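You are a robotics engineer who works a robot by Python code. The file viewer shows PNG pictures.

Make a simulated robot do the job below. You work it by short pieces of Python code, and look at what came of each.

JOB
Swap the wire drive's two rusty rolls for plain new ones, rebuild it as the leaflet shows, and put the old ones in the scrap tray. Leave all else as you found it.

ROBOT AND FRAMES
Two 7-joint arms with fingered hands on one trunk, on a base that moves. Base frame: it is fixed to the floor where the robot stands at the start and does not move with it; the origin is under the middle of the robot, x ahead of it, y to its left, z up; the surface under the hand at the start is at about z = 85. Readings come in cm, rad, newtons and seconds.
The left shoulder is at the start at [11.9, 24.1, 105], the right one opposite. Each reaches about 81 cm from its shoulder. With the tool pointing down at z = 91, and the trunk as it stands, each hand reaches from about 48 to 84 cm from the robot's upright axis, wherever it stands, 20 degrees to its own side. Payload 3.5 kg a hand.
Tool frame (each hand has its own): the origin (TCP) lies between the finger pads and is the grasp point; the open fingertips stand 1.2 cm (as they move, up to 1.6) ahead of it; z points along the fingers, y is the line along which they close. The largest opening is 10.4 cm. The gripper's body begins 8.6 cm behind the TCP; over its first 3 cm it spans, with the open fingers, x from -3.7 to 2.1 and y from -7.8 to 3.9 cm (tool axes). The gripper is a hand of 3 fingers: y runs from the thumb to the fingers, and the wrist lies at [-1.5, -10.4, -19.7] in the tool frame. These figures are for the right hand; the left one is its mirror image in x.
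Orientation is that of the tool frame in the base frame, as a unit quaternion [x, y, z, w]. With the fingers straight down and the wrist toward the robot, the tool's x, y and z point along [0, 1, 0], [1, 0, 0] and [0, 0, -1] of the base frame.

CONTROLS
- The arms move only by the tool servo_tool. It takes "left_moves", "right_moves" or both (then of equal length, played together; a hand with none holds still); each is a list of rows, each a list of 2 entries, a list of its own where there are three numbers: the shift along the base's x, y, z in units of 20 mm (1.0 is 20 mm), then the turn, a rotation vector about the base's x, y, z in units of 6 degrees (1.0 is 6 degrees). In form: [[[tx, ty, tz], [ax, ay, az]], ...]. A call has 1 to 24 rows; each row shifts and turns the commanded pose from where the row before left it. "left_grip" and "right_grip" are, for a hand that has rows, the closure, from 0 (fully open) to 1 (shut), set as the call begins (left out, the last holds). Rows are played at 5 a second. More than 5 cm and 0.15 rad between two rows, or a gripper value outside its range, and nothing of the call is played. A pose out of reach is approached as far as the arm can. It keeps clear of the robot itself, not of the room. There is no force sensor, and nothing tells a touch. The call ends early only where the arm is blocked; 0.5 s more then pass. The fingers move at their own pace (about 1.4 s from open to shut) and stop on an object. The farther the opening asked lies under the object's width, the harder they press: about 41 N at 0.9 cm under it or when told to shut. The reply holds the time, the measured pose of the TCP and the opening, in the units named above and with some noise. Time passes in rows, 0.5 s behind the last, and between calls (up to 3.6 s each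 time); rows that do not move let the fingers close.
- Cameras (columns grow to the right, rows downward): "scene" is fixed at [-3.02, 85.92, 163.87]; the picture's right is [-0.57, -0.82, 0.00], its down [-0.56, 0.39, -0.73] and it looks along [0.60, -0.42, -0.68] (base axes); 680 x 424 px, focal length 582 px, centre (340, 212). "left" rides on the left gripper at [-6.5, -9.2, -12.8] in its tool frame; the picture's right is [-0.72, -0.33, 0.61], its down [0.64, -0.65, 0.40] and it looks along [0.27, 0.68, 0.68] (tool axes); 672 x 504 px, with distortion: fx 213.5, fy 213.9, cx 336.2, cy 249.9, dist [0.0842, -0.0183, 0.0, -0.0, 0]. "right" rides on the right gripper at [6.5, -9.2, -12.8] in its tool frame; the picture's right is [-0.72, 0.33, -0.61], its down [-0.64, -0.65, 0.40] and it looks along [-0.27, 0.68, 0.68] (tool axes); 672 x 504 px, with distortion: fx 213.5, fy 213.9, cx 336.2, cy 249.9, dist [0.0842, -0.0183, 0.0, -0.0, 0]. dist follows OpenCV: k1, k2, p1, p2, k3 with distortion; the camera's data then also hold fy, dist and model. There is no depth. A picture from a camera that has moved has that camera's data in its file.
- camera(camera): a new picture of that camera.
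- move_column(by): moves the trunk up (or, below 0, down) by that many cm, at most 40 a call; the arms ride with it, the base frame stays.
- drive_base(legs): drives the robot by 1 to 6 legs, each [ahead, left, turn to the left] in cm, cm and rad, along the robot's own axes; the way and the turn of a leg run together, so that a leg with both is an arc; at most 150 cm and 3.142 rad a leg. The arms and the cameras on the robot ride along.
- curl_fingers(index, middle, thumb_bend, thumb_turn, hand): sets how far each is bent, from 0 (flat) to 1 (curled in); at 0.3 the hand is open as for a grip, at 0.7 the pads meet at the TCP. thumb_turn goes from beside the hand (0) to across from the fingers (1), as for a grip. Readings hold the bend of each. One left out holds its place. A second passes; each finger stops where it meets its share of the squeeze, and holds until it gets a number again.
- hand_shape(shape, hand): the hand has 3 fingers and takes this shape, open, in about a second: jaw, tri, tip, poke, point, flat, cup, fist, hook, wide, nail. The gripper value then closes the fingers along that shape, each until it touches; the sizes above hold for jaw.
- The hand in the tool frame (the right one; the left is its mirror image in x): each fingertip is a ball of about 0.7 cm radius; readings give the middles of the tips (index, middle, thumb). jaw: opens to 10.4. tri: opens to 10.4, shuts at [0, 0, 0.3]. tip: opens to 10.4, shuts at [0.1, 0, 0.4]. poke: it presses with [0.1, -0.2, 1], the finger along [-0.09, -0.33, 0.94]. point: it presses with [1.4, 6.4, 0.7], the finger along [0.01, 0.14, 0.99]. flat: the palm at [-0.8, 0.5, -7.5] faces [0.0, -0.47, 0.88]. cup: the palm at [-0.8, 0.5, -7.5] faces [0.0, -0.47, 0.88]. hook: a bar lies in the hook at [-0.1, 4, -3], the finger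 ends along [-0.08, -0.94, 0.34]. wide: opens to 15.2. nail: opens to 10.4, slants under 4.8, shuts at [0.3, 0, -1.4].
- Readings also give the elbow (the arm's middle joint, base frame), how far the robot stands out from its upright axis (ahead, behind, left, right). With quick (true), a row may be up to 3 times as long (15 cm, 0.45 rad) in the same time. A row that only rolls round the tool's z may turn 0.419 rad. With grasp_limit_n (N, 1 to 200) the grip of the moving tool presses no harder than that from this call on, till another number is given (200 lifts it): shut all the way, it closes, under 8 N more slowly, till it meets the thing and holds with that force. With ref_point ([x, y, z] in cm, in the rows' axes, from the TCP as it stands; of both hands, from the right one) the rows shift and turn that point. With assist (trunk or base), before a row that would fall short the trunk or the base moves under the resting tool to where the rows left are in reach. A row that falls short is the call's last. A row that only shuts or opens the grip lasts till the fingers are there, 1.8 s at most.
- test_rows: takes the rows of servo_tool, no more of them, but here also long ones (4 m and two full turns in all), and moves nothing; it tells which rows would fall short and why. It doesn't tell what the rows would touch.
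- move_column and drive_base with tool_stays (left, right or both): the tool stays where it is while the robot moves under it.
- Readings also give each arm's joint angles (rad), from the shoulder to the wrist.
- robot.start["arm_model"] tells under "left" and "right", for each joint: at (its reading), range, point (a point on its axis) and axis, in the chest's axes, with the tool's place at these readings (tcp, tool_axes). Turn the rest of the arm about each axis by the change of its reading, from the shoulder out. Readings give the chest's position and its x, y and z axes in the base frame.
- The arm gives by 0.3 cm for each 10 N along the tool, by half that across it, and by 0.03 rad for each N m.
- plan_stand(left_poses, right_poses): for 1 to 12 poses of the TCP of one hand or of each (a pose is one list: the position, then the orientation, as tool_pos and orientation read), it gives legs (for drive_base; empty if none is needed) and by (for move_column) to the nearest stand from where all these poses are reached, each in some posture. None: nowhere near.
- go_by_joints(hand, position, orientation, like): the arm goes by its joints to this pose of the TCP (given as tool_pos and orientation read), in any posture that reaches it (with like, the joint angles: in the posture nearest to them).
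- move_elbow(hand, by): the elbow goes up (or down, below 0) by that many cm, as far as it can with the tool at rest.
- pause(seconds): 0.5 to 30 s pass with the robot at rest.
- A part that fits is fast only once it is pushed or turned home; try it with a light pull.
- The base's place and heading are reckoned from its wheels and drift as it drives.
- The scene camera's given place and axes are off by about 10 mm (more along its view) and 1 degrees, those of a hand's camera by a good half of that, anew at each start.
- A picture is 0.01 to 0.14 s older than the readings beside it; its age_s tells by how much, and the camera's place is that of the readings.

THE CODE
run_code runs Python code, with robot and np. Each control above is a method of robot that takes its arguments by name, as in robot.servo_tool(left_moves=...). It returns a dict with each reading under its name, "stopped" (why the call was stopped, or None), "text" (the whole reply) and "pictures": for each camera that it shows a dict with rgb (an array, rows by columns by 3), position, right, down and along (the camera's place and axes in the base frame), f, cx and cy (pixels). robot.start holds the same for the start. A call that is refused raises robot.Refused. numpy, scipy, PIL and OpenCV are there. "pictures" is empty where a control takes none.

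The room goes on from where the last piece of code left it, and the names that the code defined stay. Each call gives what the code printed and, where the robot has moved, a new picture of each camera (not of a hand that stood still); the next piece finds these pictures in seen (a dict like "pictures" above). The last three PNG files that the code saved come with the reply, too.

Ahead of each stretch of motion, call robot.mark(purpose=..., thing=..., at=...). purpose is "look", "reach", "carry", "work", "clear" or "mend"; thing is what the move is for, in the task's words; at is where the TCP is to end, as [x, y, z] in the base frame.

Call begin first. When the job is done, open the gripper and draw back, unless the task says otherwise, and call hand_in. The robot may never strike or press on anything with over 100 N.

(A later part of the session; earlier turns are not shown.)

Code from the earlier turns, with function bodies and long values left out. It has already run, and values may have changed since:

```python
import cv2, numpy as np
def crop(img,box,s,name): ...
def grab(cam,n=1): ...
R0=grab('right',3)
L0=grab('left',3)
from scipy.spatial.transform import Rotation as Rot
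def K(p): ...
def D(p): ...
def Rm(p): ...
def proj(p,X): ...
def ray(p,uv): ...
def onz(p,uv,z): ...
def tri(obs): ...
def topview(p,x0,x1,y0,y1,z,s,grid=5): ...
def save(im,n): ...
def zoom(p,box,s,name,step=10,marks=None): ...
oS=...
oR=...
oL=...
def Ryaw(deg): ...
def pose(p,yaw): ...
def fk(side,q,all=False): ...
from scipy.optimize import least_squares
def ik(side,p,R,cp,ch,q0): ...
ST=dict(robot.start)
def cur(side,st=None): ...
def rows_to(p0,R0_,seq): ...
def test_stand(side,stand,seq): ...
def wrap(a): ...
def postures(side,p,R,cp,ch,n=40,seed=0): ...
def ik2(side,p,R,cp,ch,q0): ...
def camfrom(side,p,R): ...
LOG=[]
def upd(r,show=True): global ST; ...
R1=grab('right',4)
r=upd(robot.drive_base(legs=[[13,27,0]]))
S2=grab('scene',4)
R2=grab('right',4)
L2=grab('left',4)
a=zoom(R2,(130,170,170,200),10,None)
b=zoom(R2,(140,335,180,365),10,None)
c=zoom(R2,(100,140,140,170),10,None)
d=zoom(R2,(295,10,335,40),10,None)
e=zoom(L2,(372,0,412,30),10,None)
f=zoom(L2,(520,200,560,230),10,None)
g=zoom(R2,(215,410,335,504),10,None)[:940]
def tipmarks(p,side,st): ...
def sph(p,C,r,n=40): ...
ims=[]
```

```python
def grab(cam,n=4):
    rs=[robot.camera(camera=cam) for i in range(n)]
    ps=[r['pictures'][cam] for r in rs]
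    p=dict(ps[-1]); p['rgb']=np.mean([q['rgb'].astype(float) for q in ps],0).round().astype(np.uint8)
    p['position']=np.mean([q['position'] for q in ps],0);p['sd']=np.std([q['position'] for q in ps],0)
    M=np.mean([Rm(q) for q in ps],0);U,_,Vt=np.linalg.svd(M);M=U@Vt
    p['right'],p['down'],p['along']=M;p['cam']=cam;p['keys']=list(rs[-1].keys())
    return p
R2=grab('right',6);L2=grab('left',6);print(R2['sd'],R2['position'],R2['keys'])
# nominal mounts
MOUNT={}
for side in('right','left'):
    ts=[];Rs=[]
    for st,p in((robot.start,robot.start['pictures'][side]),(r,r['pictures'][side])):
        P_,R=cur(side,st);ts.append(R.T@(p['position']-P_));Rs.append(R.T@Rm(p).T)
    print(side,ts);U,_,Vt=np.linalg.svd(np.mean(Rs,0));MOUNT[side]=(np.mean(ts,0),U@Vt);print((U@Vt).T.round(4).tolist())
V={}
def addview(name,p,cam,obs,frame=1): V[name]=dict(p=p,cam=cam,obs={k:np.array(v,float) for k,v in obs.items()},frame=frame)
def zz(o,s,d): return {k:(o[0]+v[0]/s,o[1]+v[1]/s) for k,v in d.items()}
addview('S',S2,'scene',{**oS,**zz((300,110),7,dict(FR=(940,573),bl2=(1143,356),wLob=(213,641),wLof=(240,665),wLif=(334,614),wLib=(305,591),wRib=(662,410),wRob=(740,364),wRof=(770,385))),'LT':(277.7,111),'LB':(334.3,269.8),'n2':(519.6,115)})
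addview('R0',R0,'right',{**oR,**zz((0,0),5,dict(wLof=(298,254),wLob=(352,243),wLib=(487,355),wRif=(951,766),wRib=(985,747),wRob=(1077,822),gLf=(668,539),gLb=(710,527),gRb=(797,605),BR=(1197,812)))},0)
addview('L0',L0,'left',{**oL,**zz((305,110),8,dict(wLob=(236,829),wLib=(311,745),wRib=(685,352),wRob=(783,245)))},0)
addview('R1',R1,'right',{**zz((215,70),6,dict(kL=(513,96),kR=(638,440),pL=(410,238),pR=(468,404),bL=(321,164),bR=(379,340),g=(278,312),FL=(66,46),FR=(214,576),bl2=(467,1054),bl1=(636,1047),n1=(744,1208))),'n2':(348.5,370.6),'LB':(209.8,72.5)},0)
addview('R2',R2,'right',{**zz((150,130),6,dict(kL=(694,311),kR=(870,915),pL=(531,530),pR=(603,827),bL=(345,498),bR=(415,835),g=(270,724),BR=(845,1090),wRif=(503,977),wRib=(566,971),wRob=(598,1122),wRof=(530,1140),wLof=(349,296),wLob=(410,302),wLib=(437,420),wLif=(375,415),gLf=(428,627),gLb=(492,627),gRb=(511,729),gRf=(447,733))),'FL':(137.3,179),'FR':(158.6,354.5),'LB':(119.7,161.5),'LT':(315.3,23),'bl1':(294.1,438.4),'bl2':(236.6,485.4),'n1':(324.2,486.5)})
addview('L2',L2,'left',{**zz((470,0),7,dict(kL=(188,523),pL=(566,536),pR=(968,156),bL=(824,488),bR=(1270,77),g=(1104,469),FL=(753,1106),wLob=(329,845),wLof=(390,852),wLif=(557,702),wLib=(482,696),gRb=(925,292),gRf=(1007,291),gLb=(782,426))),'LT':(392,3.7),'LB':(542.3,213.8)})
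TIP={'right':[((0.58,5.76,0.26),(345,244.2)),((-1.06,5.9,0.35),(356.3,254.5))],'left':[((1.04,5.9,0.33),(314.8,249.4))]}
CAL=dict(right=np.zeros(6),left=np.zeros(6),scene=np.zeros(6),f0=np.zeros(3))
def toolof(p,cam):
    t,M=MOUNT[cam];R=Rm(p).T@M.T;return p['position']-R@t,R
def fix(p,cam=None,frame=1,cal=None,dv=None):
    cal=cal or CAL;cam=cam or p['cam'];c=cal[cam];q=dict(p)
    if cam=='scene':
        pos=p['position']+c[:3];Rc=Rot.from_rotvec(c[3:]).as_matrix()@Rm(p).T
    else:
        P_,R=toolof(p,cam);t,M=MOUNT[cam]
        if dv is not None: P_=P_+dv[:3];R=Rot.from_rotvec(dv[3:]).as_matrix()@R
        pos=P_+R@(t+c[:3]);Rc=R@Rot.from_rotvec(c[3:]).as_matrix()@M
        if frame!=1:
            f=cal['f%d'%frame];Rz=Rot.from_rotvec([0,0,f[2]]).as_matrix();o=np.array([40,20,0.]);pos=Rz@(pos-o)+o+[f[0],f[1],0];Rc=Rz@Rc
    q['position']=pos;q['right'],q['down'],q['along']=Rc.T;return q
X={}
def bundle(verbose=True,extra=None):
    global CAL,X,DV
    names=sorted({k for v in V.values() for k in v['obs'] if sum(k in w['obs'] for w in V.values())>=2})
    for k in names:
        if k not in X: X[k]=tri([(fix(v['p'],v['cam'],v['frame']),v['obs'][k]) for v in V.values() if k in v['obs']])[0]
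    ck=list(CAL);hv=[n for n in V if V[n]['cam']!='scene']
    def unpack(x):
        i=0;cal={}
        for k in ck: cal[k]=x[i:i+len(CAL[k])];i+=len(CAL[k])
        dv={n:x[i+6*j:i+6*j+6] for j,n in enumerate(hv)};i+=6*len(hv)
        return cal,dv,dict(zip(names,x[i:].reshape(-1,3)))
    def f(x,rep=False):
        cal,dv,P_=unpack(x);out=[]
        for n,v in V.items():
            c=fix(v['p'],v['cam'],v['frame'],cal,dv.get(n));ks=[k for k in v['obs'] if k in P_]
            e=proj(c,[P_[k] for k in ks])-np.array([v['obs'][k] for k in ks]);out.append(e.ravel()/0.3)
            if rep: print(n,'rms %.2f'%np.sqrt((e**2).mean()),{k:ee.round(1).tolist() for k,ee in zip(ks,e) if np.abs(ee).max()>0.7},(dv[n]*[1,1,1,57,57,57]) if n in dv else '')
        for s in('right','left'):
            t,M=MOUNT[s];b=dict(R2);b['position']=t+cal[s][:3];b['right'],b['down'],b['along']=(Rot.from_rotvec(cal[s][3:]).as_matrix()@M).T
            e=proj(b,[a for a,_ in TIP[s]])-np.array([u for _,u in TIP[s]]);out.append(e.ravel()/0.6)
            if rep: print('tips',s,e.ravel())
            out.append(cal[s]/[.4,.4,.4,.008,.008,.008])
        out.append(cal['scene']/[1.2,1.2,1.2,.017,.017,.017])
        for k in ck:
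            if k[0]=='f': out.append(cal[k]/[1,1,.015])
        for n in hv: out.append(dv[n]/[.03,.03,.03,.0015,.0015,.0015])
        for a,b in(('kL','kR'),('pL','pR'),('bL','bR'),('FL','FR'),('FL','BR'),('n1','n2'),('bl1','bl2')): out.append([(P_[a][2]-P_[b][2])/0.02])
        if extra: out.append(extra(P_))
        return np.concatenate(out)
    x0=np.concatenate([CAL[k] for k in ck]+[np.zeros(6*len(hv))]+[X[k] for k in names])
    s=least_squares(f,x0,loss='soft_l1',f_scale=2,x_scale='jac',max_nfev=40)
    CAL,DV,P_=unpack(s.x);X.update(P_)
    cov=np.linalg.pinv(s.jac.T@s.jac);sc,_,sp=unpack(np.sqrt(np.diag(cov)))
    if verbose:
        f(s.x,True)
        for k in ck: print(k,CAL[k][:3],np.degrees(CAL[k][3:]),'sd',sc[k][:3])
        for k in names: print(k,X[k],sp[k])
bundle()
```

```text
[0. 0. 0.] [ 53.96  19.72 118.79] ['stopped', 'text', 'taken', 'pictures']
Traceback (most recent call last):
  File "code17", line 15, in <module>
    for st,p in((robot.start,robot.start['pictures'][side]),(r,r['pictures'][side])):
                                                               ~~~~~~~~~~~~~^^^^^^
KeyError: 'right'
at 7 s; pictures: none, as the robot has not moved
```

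```python
def grab(cam,n=4):
    ps=[robot.camera(camera=cam)['pictures'][cam] for i in range(n)]
    p=dict(ps[-1]); p['rgb']=np.mean([q['rgb'].astype(float) for q in ps],0).round().astype(np.uint8)
    U,_,Vt=np.linalg.svd(Rm(p));p['right'],p['down'],p['along']=U@Vt;p['cam']=cam
    return p
MOUNT={}
for side in('right','left'):
    ts=[];Rs=[]
    for st,p in((robot.start,robot.start['pictures'][side]),(ST,R2 if side=='right' else L2))+(((LOG[0],R1),) if side=='right' else ()):
        P_,R=cur(side,st);ts.append(R.T@(p['position']-P_));Rs.append(R.T@Rm(p).T)
    print(side,ts,[np.degrees(Rot.from_matrix(a@Rs[0].T).as_rotvec()) for a in Rs]);U,_,Vt=np.linalg.svd(np.mean(Rs,0));MOUNT[side]=(np.mean(ts,0),U@Vt);print((U@Vt).T.round(4).tolist())
V={}
def addview(name,p,cam,obs,frame=1): V[name]=dict(p=p,cam=cam,obs={k:np.array(v,float) for k,v in obs.items()},frame=frame)
def zz(o,s,d): return {k:(o[0]+v[0]/s,o[1]+v[1]/s) for k,v in d.items()}
addview('S',S2,'scene',{**oS,**zz((300,110),7,dict(FR=(940,573),bl2=(1143,356),wLob=(213,641),wLof=(240,665),wLif=(334,614),wLib=(305,591),wRib=(662,410),wRob=(740,364),wRof=(770,385))),'LT':(277.7,111),'LB':(334.3,269.8),'n2':(519.6,115)})
addview('R0',R0,'right',{**oR,**zz((0,0),5,dict(wLof=(298,254),wLob=(352,243),wLib=(487,355),wRif=(951,766),wRib=(985,747),wRob=(1077,822),gLf=(668,539),gLb=(710,527),gRb=(797,605),BR=(1197,812)))},0)
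addview('L0',L0,'left',{**oL,**zz((305,110),8,dict(wLob=(236,829),wLib=(311,745),wRib=(685,352),wRob=(783,245)))},0)
addview('R1',R1,'right',{**zz((215,70),6,dict(kL=(513,96),kR=(638,440),pL=(410,238),pR=(468,404),bL=(321,164),bR=(379,340),g=(278,312),FL=(66,46),FR=(214,576),bl2=(467,1054),bl1=(636,1047),n1=(744,1208))),'n2':(348.5,370.6),'LB':(209.8,72.5)},0)
addview('R2',R2,'right',{**zz((150,130),6,dict(kL=(694,311),kR=(870,915),pL=(531,530),pR=(603,827),bL=(345,498),bR=(415,835),g=(270,724),BR=(845,1090),wRif=(503,977),wRib=(566,971),wRob=(598,1122),wRof=(530,1140),wLof=(349,296),wLob=(410,302),wLib=(437,420),wLif=(375,415),gLf=(428,627),gLb=(492,627),gRb=(511,729),gRf=(447,733))),'FL':(137.3,179),'FR':(158.6,354.5),'LB':(119.7,161.5),'LT':(315.3,23),'bl1':(294.1,438.4),'bl2':(236.6,485.4),'n1':(324.2,486.5)})
addview('L2',L2,'left',{**zz((470,0),7,dict(kL=(188,523),pL=(566,536),pR=(968,156),bL=(824,488),bR=(1270,77),g=(1104,469),FL=(753,1106),wLob=(329,845),wLof=(390,852),wLif=(557,702),wLib=(482,696),gRb=(925,292),gRf=(1007,291),gLb=(782,426))),'LT':(392,3.7),'LB':(542.3,213.8)})
TIP={'right':[((0.58,5.76,0.26),(345,244.2)),((-1.06,5.9,0.35),(356.3,254.5))],'left':[((1.04,5.9,0.33),(314.8,249.4))]}
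CAL=dict(right=np.zeros(6),left=np.zeros(6),scene=np.zeros(6),f0=np.zeros(3))
def toolof(p,cam):
    t,M=MOUNT[cam];R=Rm(p).T@M.T;return p['position']-R@t,R
def fix(p,cam=None,frame=1,cal=None,dv=None):
    cal=cal or CAL;cam=cam or p['cam'];c=cal[cam];q=dict(p)
    if cam=='scene':
        pos=p['position']+c[:3];Rc=Rot.from_rotvec(c[3:]).as_matrix()@Rm(p).T
    else:
        P_,R=toolof(p,cam);t,M=MOUNT[cam]
        if dv is not None: P_=P_+dv[:3];R=Rot.from_rotvec(dv[3:]).as_matrix()@R
        pos=P_+R@(t+c[:3]);Rc=R@Rot.from_rotvec(c[3:]).as_matrix()@M
        if frame!=1:
            f=cal['f%d'%frame];Rz=Rot.from_rotvec([0,0,f[2]]).as_matrix();o=np.array([40,20,0.]);pos=Rz@(pos-o)+o+[f[0],f[1],0];Rc=Rz@Rc
    q['position']=pos;q['right'],q['down'],q['along']=Rc.T;return q
X={}
def bundle(verbose=True,extra=None):
    global CAL,X,DV
    names=sorted({k for v in V.values() for k in v['obs'] if sum(k in w['obs'] for w in V.values())>=2})
    for k in names:
        if k not in X: X[k]=tri([(fix(v['p'],v['cam'],v['frame']),v['obs'][k]) for v in V.values() if k in v['obs']])[0]
    ck=list(CAL);hv=[n for n in V if V[n]['cam']!='scene']
    def unpack(x):
        i=0;cal={}
        for k in ck: cal[k]=x[i:i+len(CAL[k])];i+=len(CAL[k])
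        dv={n:x[i+6*j:i+6*j+6] for j,n in enumerate(hv)};i+=6*len(hv)
        return cal,dv,dict(zip(names,x[i:].reshape(-1,3)))
    def f(x,rep=False):
        cal,dv,P_=unpack(x);out=[]
        for n,v in V.items():
            c=fix(v['p'],v['cam'],v['frame'],cal,dv.get(n));ks=[k for k in v['obs'] if k in P_]
            e=proj(c,[P_[k] for k in ks])-np.array([v['obs'][k] for k in ks]);out.append(e.ravel()/0.3)
            if rep: print(n,'rms %.2f'%np.sqrt((e**2).mean()),{k:ee.round(1).tolist() for k,ee in zip(ks,e) if np.abs(ee).max()>0.7},(dv[n]*[1,1,1,57,57,57]) if n in dv else '')
        for s in('right','left'):
            t,M=MOUNT[s];b=dict(R2);b['position']=t+cal[s][:3];b['right'],b['down'],b['along']=(Rot.from_rotvec(cal[s][3:]).as_matrix()@M).T
            e=proj(b,[a for a,_ in TIP[s]])-np.array([u for _,u in TIP[s]]);out.append(e.ravel()/0.6)
            if rep: print('tips',s,e.ravel())
            out.append(cal[s]/[.4,.4,.4,.008,.008,.008])
        out.append(cal['scene']/[1.2,1.2,1.2,.017,.017,.017])
        for k in ck:
            if k[0]=='f': out.append(cal[k]/[1,1,.015])
        for n in hv: out.append(dv[n]/[.03,.03,.03,.0015,.0015,.0015])
        for a,b in(('kL','kR'),('pL','pR'),('bL','bR'),('FL','FR'),('FL','BR'),('n1','n2'),('bl1','bl2')): out.append([(P_[a][2]-P_[b][2])/0.02])
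        if extra: out.append(extra(P_))
        return np.concatenate(out)
    x0=np.concatenate([CAL[k] for k in ck]+[np.zeros(6*len(hv))]+[X[k] for k in names])
    s=least_squares(f,x0,loss='soft_l1',f_scale=2,x_scale='jac',max_nfev=40)
    CAL,DV,P_=unpack(s.x);X.update(P_)
    cov=np.linalg.pinv(s.jac.T@s.jac);sc,_,sp=unpack(np.sqrt(np.diag(cov)))
    if verbose:
        f(s.x,True)
        for k in ck: print(k,CAL[k][:3],np.degrees(CAL[k][3:]),'sd',sc[k][:3])
        for k in names: print(k,X[k],sp[k])
bundle()
```

```text
right [array([  6.63,  -9.12, -12.76]), array([  6.46,  -9.34, -12.87]), array([  6.56,  -9.15, -12.88])] [array([ 0., -0., -0.]), array([ 0.31,  0.12, -0.12]), array([ 0.3 ,  0.03, -0.11])]
[[-0.7195, 0.3258, -0.6133], [-0.6405, -0.6525, 0.4049], [-0.2682, 0.6841, 0.6782]]
left [array([ -6.45,  -9.37, -12.9 ]), array([ -6.53,  -9.34, -13.02])] [array([-0.,  0.,  0.]), array([-0.03, -0.04,  0.07])]
[[-0.7185, -0.327, 0.6138], [0.6413, -0.6531, 0.4027], [0.2692, 0.683, 0.679]]
S rms 0.17 {} 
R0 rms 0.23 {} [-0.01  0.01  0.01  0.05  0.03  0.04]
L0 rms 0.20 {} [-0.   -0.01  0.02 -0.   -0.05 -0.07]
R1 rms 0.22 {} [ 0.02  0.   -0.   -0.04 -0.   -0.02]
R2 rms 0.19 {} [ 0.   -0.   -0.01  0.03 -0.06 -0.04]
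L2 rms 0.21 {} [-0.   -0.   -0.02  0.01  0.04  0.04]
tips right [-0.06  0.09 -0.11 -0.25]
tips left [-0.34  0.15]
right [ 0.06 -0.11 -0.43] [-0.03 -0.23  0.19] sd [0.1  0.11 0.08]
left [ 0.14 -0.49 -0.03] [-0.2   0.33  0.47] sd [0.13 0.13 0.13]
scene [-0.91  1.1   0.26] [-0.21 -0.21 -0.74] sd [0.4  0.31 0.34]
f0 [-0.25  0.02 -0.  ] [] sd [0.1  0.09 0.  ]
BR [70.69 22.4  89.46] [0.11 0.07 0.1 ]
FL [54.9  41.94 89.46] [0.1  0.07 0.1 ]
FR [55.94 21.55 89.45] [0.1  0.07 0.1 ]
LB [53.5  47.24 85.62] [0.11 0.08 0.11]
LT [ 68.34  48.02 111.52] [0.11 0.07 0.1 ]
bL [60.45 35.6  93.71] [0.09 0.06 0.1 ]
bR [60.82 28.44 93.71] [0.09 0.06 0.1 ]
bl1 [69.11  7.35 86.75] [0.12 0.09 0.11]
bl2 [62.16  7.04 86.75] [0.12 0.09 0.11]
g [59.39 31.98 90.71] [0.09 0.06 0.1 ]
gLb [63.1  33.35 92.53] [0.09 0.06 0.11]
gLf [61.94 33.35 92.46] [0.11 0.1  0.16]
gRb [63.14 30.94 92.53] [0.09 0.06 0.11]
gRf [61.96 30.95 92.57] [0.09 0.06 0.11]
kL [67.28 39.77 96.55] [0.09 0.06 0.1 ]
kR [68.04 25.05 96.54] [0.1  0.06 0.1 ]
n1 [71.92  1.03 86.79] [0.14 0.11 0.13]
n2 [ 67.31 -16.59  86.79] [0.2  0.15 0.13]
pL [64.21 35.82 92.74] [0.09 0.06 0.1 ]
pR [64.6  28.65 92.74] [0.09 0.06 0.1 ]
wLib [62.8  38.62 92.49] [0.09 0.06 0.1 ]
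wLif [61.59 38.52 92.5 ] [0.09 0.06 0.1 ]
wLob [62.62 41.66 92.5 ] [0.1  0.06 0.1 ]
wLof [61.44 41.57 92.46] [0.09 0.06 0.1 ]
wRib [63.49 25.7  92.48] [0.1  0.06 0.12]
wRif [62.47 25.85 92.08] [0.11 0.08 0.16]
wRob [63.6  22.67 92.59] [0.1  0.06 0.11]
wRof [62.38 22.62 92.57] [0.1  0.07 0.13]
at 7 s; pictures: none, as the robot has not moved
```

```python
def circ(c,r,z,n=48):
    t=np.linspace(0,2*np.pi,n,endpoint=False);return np.stack([c[0]+r*np.cos(t),c[1]+r*np.sin(t),np.full(n,z)],1)
def seg(a,b,n=12): return np.linspace(np.array(a,float),np.array(b,float),n)
def armrect(a,b,e0,e1,w,z):
    a=np.array(a[:2]);b=np.array(b[:2]);d=(b-a)/np.linalg.norm(b-a);n=np.array([-d[1],d[0]])
    c=[np.r_[a-d*e0+n*w/2,z],np.r_[a-d*e0-n*w/2,z],np.r_[b+d*e1-n*w/2,z],np.r_[b+d*e1+n*w/2,z]]
    return np.vstack([seg(c[i],c[(i+1)%4],20) for i in range(4)]),c
def vw(n): v=V[n];return fix(v['p'],v['cam'],v['frame'],None,DV.get(n))
# arm corners by triangulation
o=lambda org,s,u:np.array([org[0]+u[0]/s,org[1]+u[1]/s])
print('armL near-front',tri([(vw('R2'),o((150,130),6,(456,538))),(vw('L2'),o((470,0),7,(663,540))),(vw('R0'),o((0,0),5,(608,459)))]))
print('armL near-back',tri([(vw('R2'),o((150,130),6,(549,593))),(vw('L2'),o((470,0),7,(641,469))),(vw('R0'),o((0,0),5,(716,490)))]))
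print('armR near-front',tri([(vw('R2'),o((150,130),6,(523,836))),(vw('L2'),o((470,0),7,(1066,170)))]))
print('armR near-back',tri([(vw('R2'),o((150,130),6,(587,769))),(vw('L2'),o((470,0),7,(872,250))),(vw('R0'),o((0,0),5,(870,615)))]))
def model():
    m=[]
    for s in 'LR':
        k,p=X['k'+s],X['p'+s]
        m+=[circ(k,1.45,96.55),circ(k,1.45,95.55),circ(k,0.38,96.55,16),circ(k,0.7,92.4,24),circ(p,1.8,91.6),circ(p,1.8,90.4),armrect(p,k,0.95,0.95,1.8,92.35)[0]]
    return np.vstack(m)
M_=model()
zoom(L2,(470,0,672,140),7,'a.png',marks=proj(vw('L2'),M_))
zoom(R2,(200,165,320,315),8,'b.png',marks=proj(vw('R2'),M_))
zoom(R0,(80,10,250,170),8,'c.png',marks=proj(vw('R0'),M_));
```

```text
armL near-front (array([62.74, 35.58, 92.52]), [array([ 0.1, -0. ]), array([0.4, 0.3]), array([ 0.2, -0.3])])
armL near-back (array([64.42, 34.32, 92.52]), [array([-0.2,  0.1]), array([-0.1,  0.1]), array([ 0.1, -0.2])])
armR near-front (array([63.11, 28.65, 92.49]), [array([ 0.2, -0.1]), array([0.3, 0. ])])
armR near-back (array([64.63, 30.11, 92.48]), [array([ 0.3, -0.4]), array([0.5, 0.1]), array([0.2, 0.2])])
at 7 s; pictures: a.png, b.png, c.png
```

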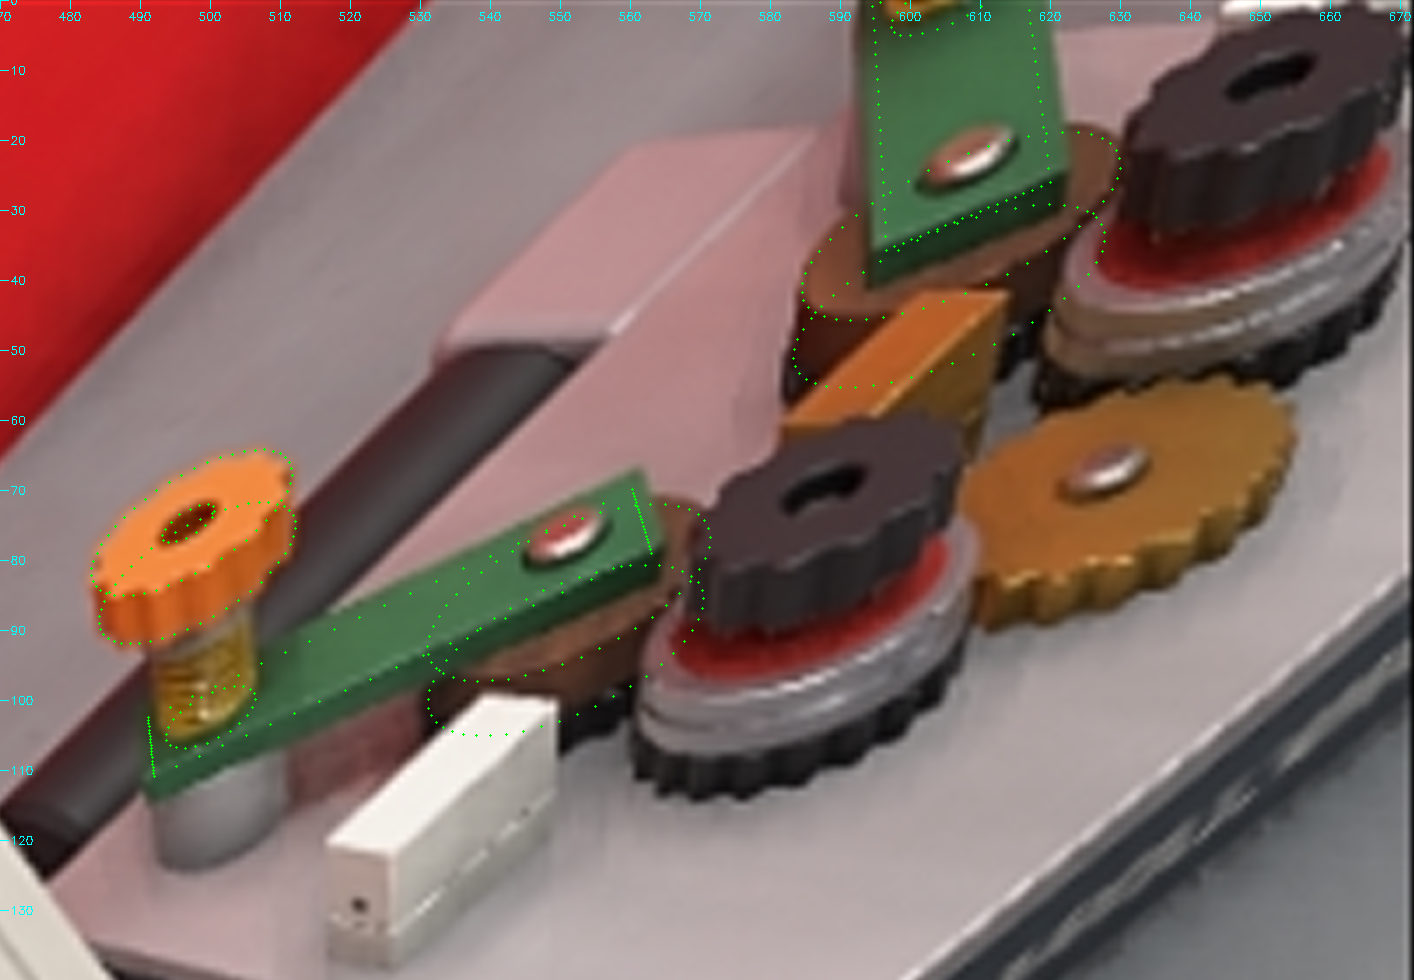

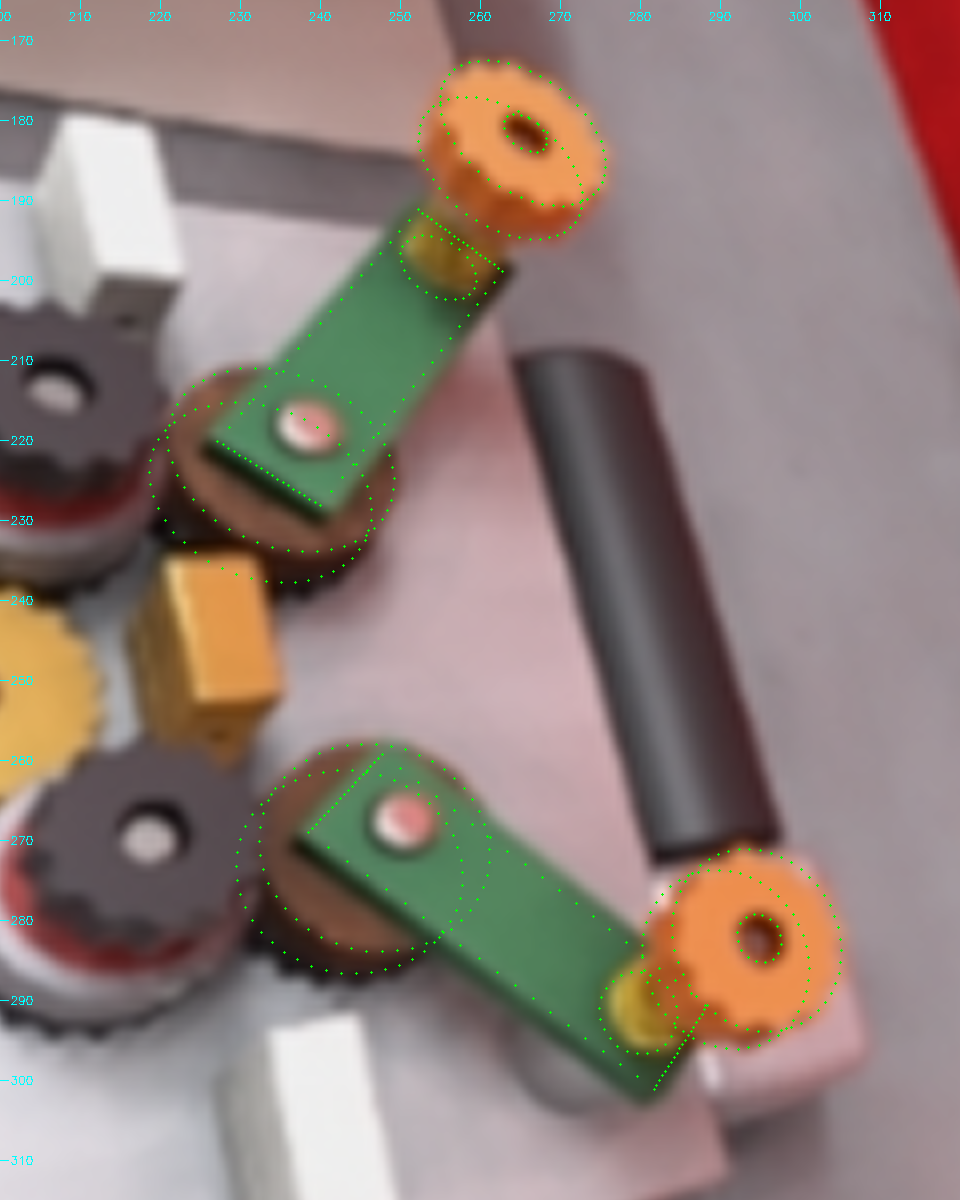

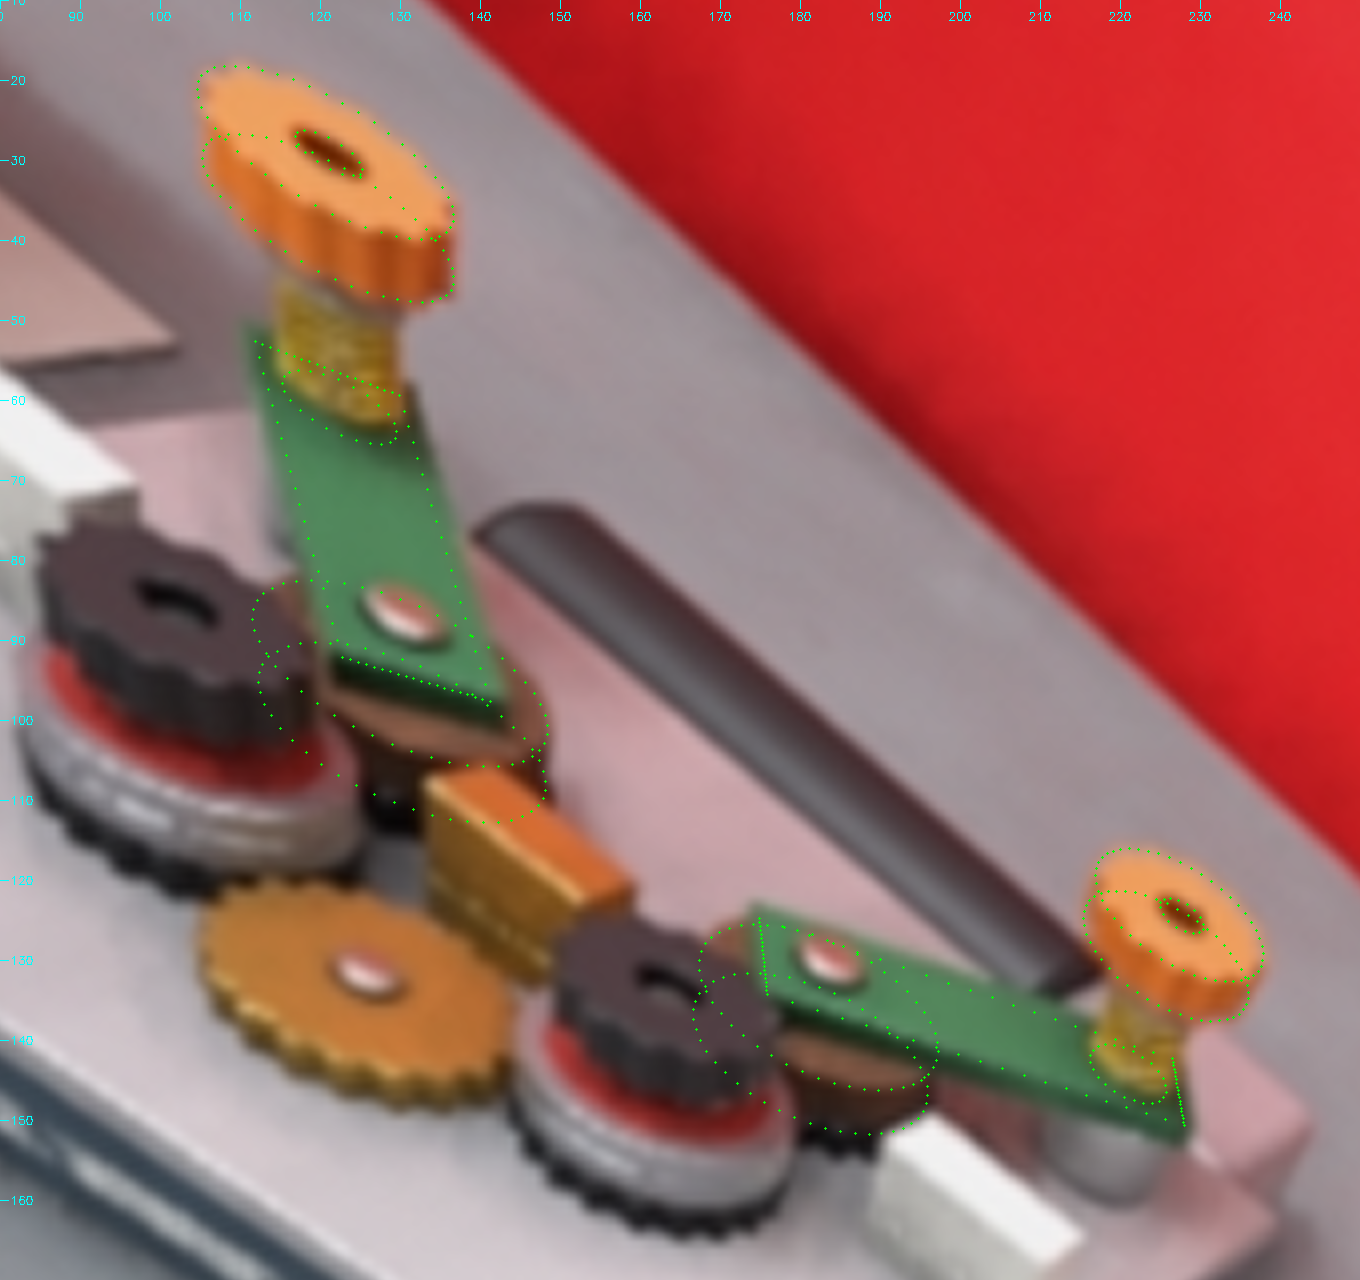

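```python
def ptool(side):
    p=robot.camera(camera=side)['pictures'][side];U,_,Vt=np.linalg.svd(Rm(p));p=dict(p);p['right'],p['down'],p['along']=U@Vt
    return toolof(p,side)
def yawof(R): return np.degrees(np.arctan2(R[1,1],R[0,1]))
def tilt(R): return np.degrees(np.array([R[0,2],R[1,2]]))
CMD={s:ptool(s) for s in('left','right')}
for s in CMD: print(s,CMD[s][0],yawof(CMD[s][1]),tilt(CMD[s][1]),cur(s)[0])
from scipy.spatial.transform import Slerp
def plan(side,wps,start=None,smooth=0.0):
    # wps: (pos, yaw or R, cm per row); corners are rounded by `smooth` cm
    p,R=start or CMD[side];poses=[]
    for w in wps:
        q=np.array(w[0],float);Q=Ryaw(w[1]) if np.isscalar(w[1]) else w[1];v=w[2] if len(w)>2 else 3.0
        ang=np.linalg.norm(Rot.from_matrix(Q@R.T).as_rotvec())
        n=max(1,int(np.ceil(np.linalg.norm(q-p)/v-1e-6)),int(np.ceil(ang/0.135)))
        rv=Rot.from_matrix(Q@R.T).as_rotvec()
        for i in range(1,n+1): poses.append((p+(q-p)*i/n,Rot.from_rotvec(rv*i/n).as_matrix()@R))
        p,R=q,Q
    return poses
def go(side,wps,grip=None,limit=None,hold=0,pre=0,show=True,test=False):
    poses=plan(side,wps) if wps else []
    poses=[CMD[side]]*pre+poses+[(poses[-1] if poses else CMD[side])]*hold
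    r=None
    for i in range(0,len(poses),24):
        ch=poses[i:i+24];kw={side+'_moves':[[[float(a) for a in x] for x in row] for row in rows_to(*CMD[side],ch)]}
        if test: print(robot.test_rows(**kw)['text'].split('\n')[0]);return
        if grip is not None and i==0: kw[side+'_grip']=float(grip)
        if limit is not None: kw['grasp_limit_n']=limit
        r=robot.servo_tool(**kw);upd(r,False);CMD[side]=ch[-1]
        if r['stopped']: print('STOPPED',r['stopped']);break
    if show: rep(side)
    return r
def rep(side):
    P_,R=ptool(side);p2,R2_=cur(side)
    print(side,'t',ST['t'],'cmd',CMD[side][0],'%.1f'%yawof(CMD[side][1]),'| pic',P_,'%.2f'%yawof(R),tilt(R),'| read',p2,'%.2f'%yawof(R2_),tilt(R2_),'w',ST[side+'_grip_width'])
    print('   tips',ST[side+'_fingertips'],'q',ST[side+'_joint angles'],'chest',ST['chest position'])
def G(w): return float(np.clip(1-w/10.4,0,1))
def at(c,yaw,z,off=(-0.2,0.07),side='right'):
    R=Ryaw(yaw);o=R@np.array([off[0]*(1 if side=='right' else -1),off[1],0]);return np.array([c[0]-o[0],c[1]-o[1],z])
robot.mark(purpose='reach',thing='right orange knob',at=[float(a) for a in at(X['kR'],45,96.4)])
go('right',[(at(X['kR'],45,99.2),45,1.4)],grip=G(5.0))
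R3=grab('right');m=np.vstack([M_]+[circ(X['kR'],0.7,94.6,24)])
zoom(R3,(190,160,400,370),6,'a.png',marks=np.vstack([proj(fix(R3),m)]+[sph(fix(R3),ptool('right')[0]+ptool('right')[1]@np.array(t),0.7) for t in ST['right_fingertips']]));
```

```text
left [ 49.02  68.09 107.47] -0.5202668787711582 [ 0.01 -0.18] [ 49.    68.14 107.41]
right [ 65.13  21.52 105.97] 44.7577344663825 [ 0.09 -0.11] [ 65.19  21.68 105.96]
right t 8.8 cmd [67.85 25.14 99.2 ] 45.0 | pic [67.95 25.13 99.19] 44.70 [ 0.1  -0.02] | read [68.   25.1  99.39] 44.72 [ 0.21 -0.09] w 4.78
   tips [[0.58, 3.16, 0.5], [-1.13, 3.25, 0.44], [-0.01, -3.19, 0.29]] q [2.15, 0.513, -1.489, 1.766, 1.553, -1.175, 0.539] chest [23.12, 27.96, 105.61]
at 9 s; pictures: scene, right, a.png
```

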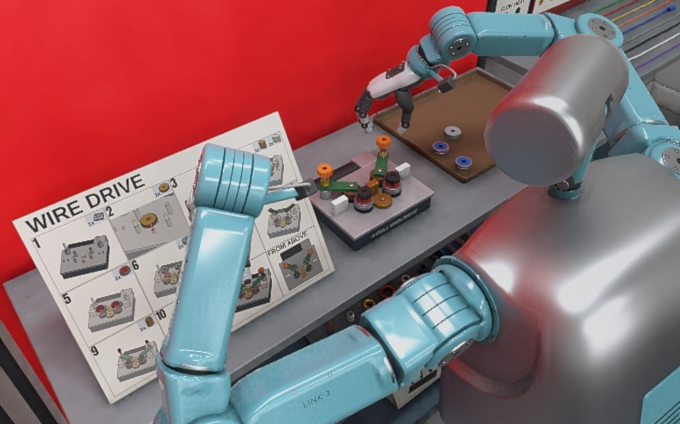

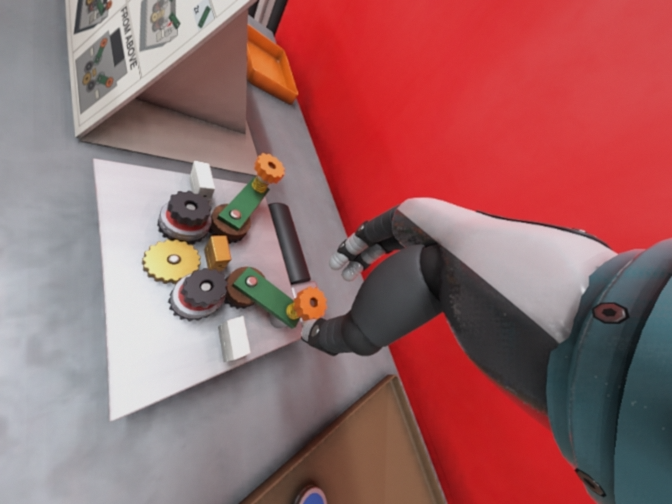

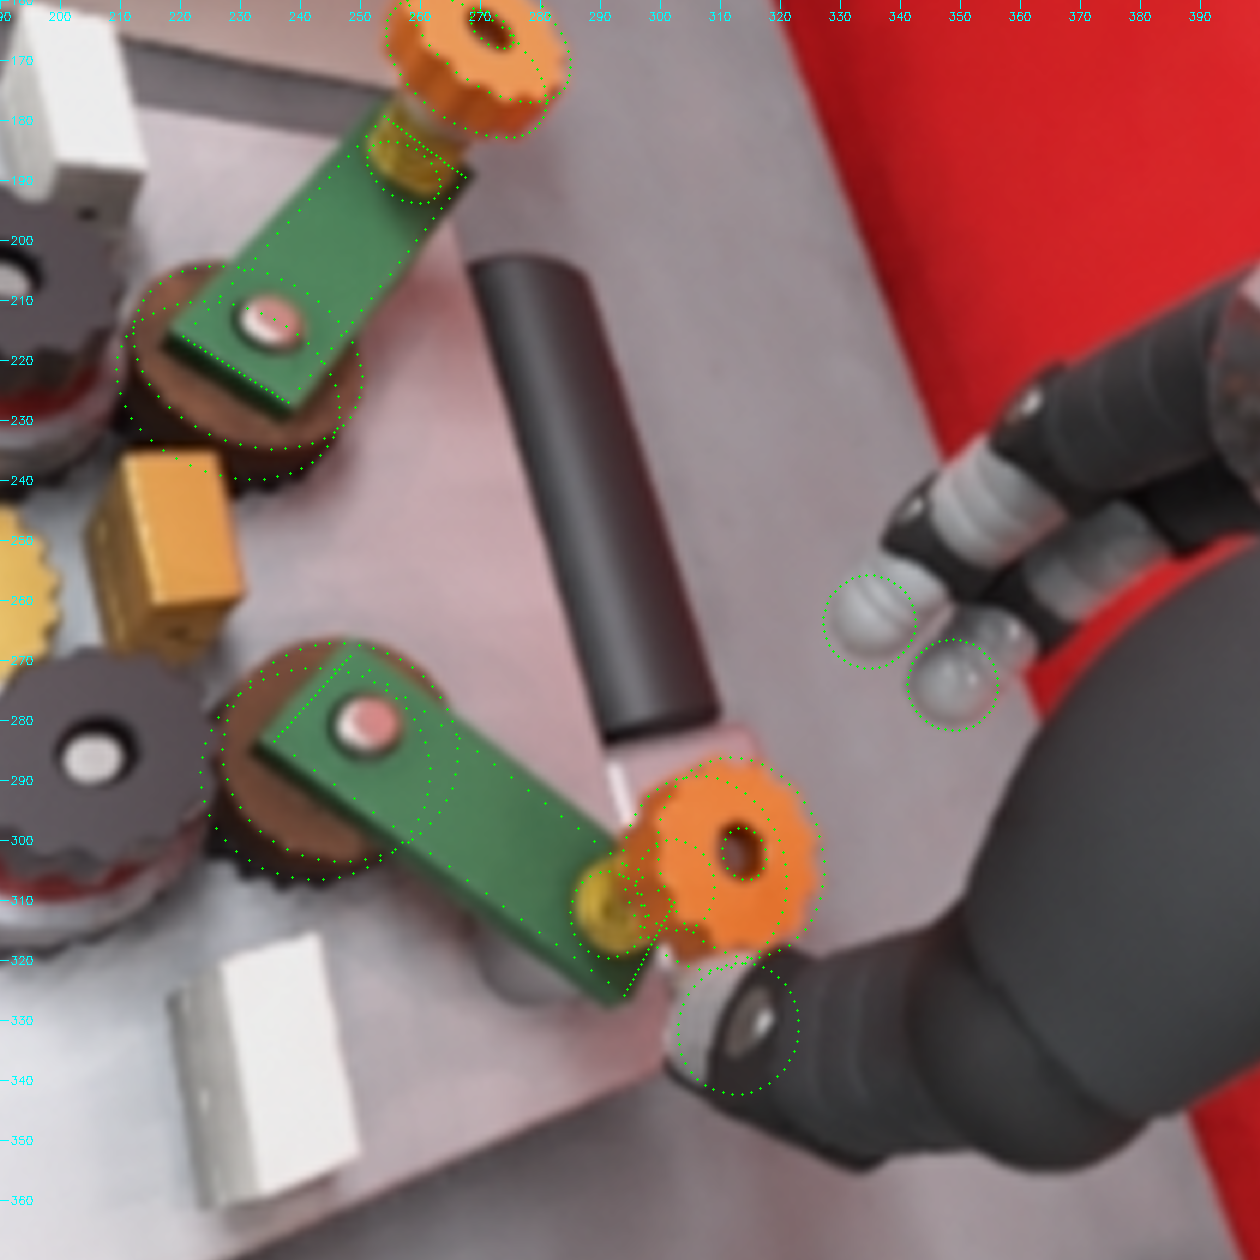

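```python
addview('R3',R3,'right',zz((190,160),6,dict(kR=(742,852),pL=(270,321),pR=(368,725),gLf=(122,453),gLb=(218,452),gRb=(244,596),gRf=(153,604),wRif=(220,966),wRib=(319,933),wRob=(361,1152),wRof=(258,1194),wLib=(145,171),wLif=(56,163))))
ERR={'right':np.zeros(3),'left':np.zeros(3)}
def seterr(side):
    ERR[side]=ptool(side)[0]-CMD[side][0];return ERR[side]
seterr('right')
pk=at(X['kR'],45,96.45)-ERR['right']
go('right',[(pk,45,1.0)])
go('right',[],grip=1.0,limit=20,hold=1)
R4=grab('right');S4=grab('scene')
robot.mark(purpose='work',thing='right orange knob',at=[float(a) for a in pk+[0,0,0.5]])
go('right',[(pk+[0,0,0.5],45,0.25)])
R5=grab('right');S5=grab('scene')
save(np.hstack([zoom(R4,(270,230,390,350),6,None),zoom(R5,(270,230,390,350),6,None)]),'a.png')
save(np.hstack([zoom(S4,(345,100,435,190),8,None),zoom(S5,(345,100,435,190),8,None)]),'b.png')
```

```text
right t 9.8 cmd [67.76 25.15 96.46] 45.0 | pic [67.66 25.35 96.48] 44.65 [ 0.11 -0.12] | read [67.85 25.23 96.42] 44.72 [ 0.21 -0.09] w 4.88
   tips [[0.58, 3.16, 0.5], [-1.13, 3.25, 0.44], [0.04, -3.3, 0.32]] q [2.124, 0.527, -1.534, 1.815, 1.501, -1.122, 0.578] chest [23.23, 28.03, 105.58]
right t 11.7 cmd [67.76 25.15 96.46] 45.0 | pic [67.68 25.4  96.48] 44.64 [ 0.14 -0.1 ] | read [67.87 25.28 96.41] 44.72 [ 0.21 -0.09] w 1.83
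   tips [[0.74, 1.45, 0.42], [-1.03, 1.69, 0.36], [0.06, -1.71, 0.23]] q [2.122, 0.525, -1.534, 1.815, 1.499, -1.121, 0.579] chest [23.24, 28.05, 105.58]
right t 12.3 cmd [67.76 25.15 96.96] 45.0 | pic [67.84 25.25 96.46] 44.79 [ 0.03 -0.1 ] | read [67.82 25.31 96.53] 44.72 [-0.04 -0.11] w 1.76
   tips [[0.74, 1.45, 0.42], [-1.03, 1.69, 0.36], [0.11, -1.7, 0.33]] q [2.124, 0.527, -1.532, 1.813, 1.506, -1.126, 0.576] chest [23.28, 28.08, 105.57]
at 12 s; pictures: scene, right, a.png, b.png
```

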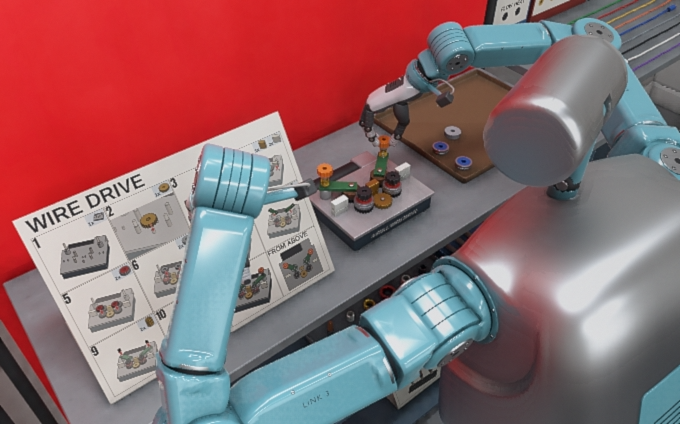

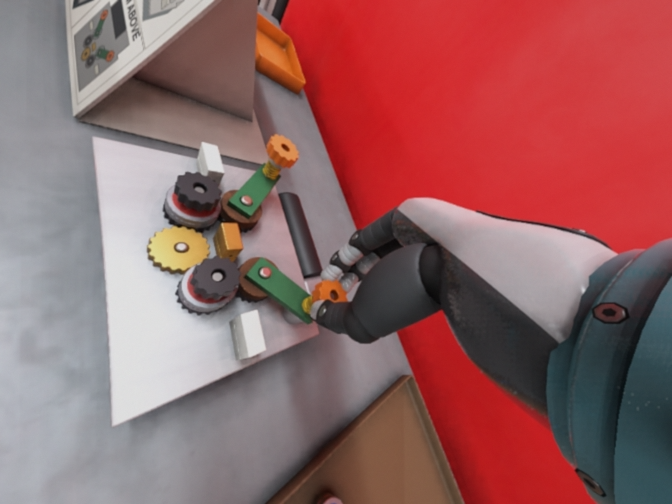

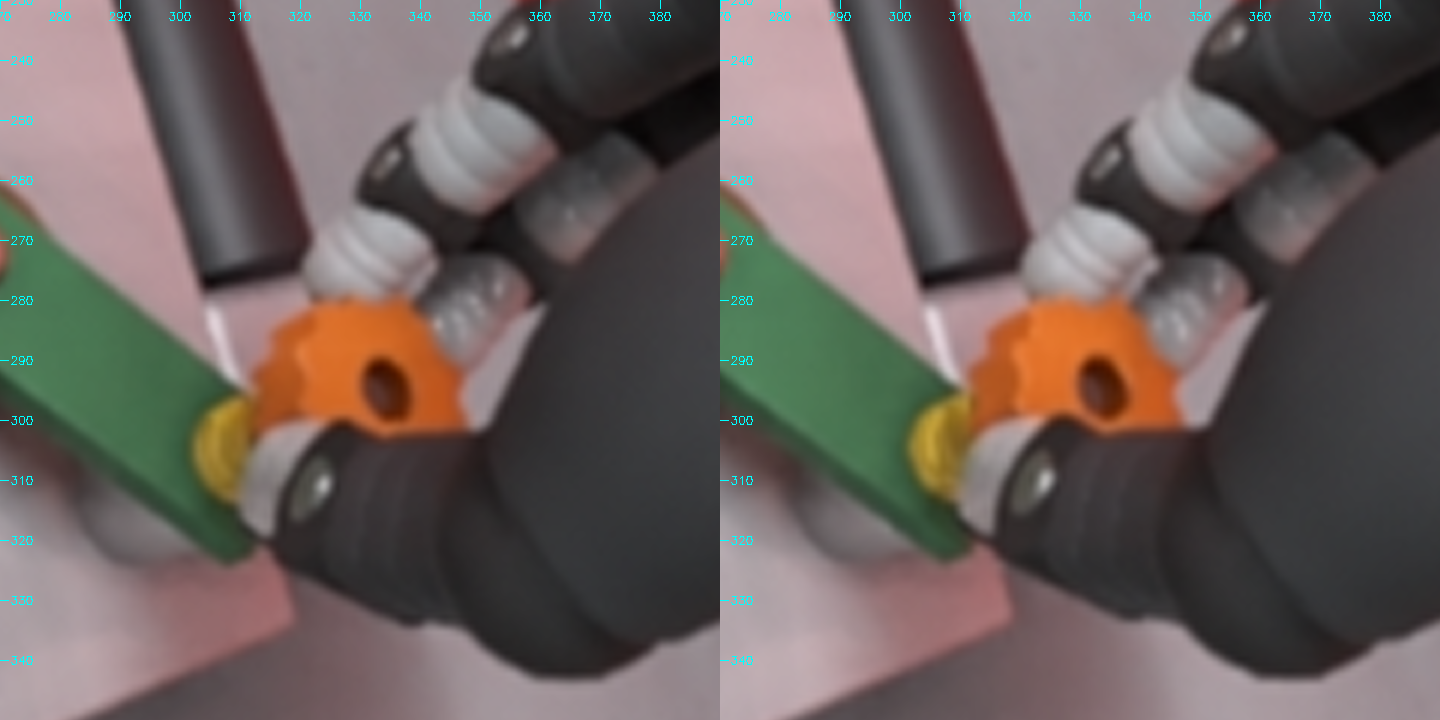

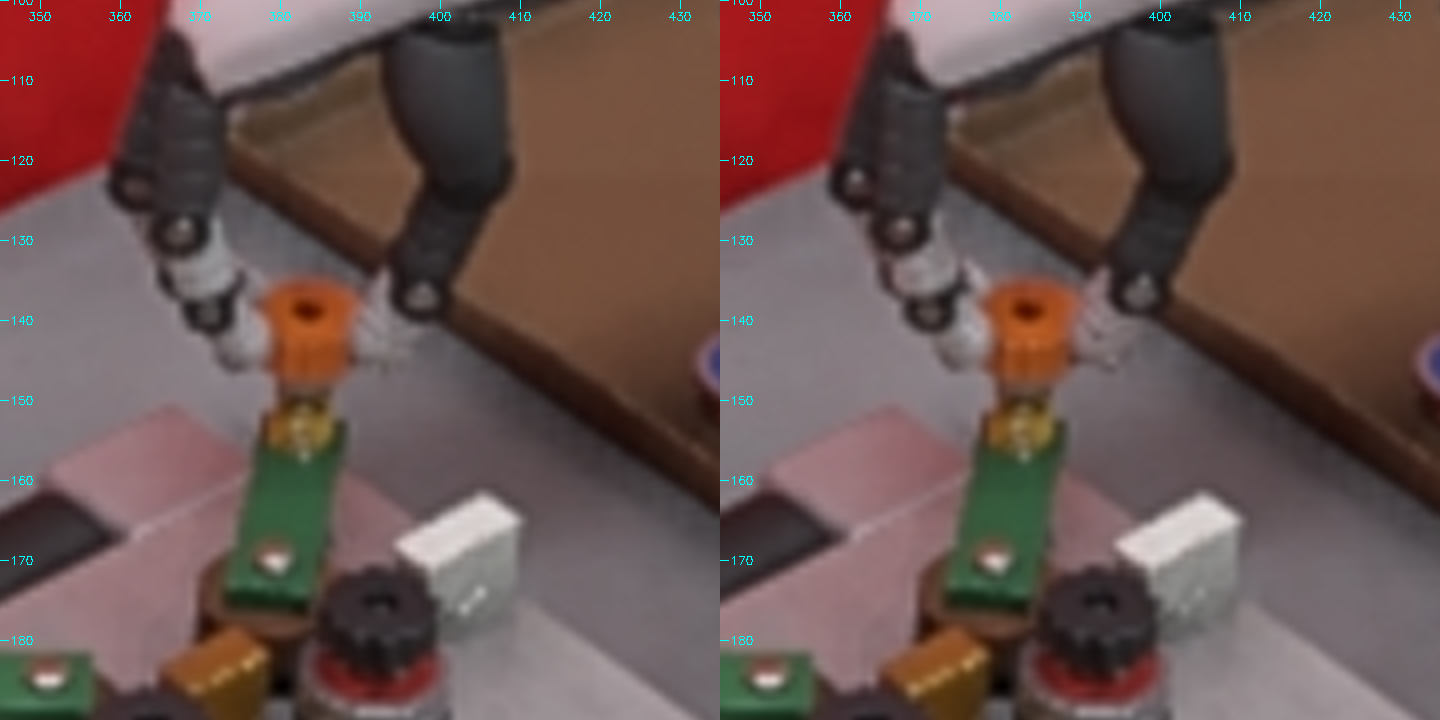

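```python
go('right',[(pk+[0,0,0.9],45,0.2)],grip=1.0,limit=30,pre=1)
R6=grab('right');S6=grab('scene')
save(np.hstack([zoom(R5,(270,230,390,350),6,None),zoom(R6,(270,230,390,350),6,None)]),'a.png')
save(np.hstack([zoom(S5,(345,100,435,190),8,None),zoom(S6,(345,100,435,190),8,None)]),'b.png')
```

```text
right t 13.6 cmd [67.76 25.15 97.36] 45.0 | pic [67.68 25.09 96.72] 44.90 [-0.36 -0.11] | read [67.65 25.25 96.7 ] 44.97 [-0.36  0.03] w 1.19
   tips [[1.04, 0.93, 0.3], [-1.06, 1.7, 0.45], [0.04, -1.42, 0.33]] q [2.124, 0.525, -1.527, 1.808, 1.517, -1.131, 0.569] chest [23.25, 28.07, 105.58]
at 14 s; pictures: scene, right, a.png, b.png
```

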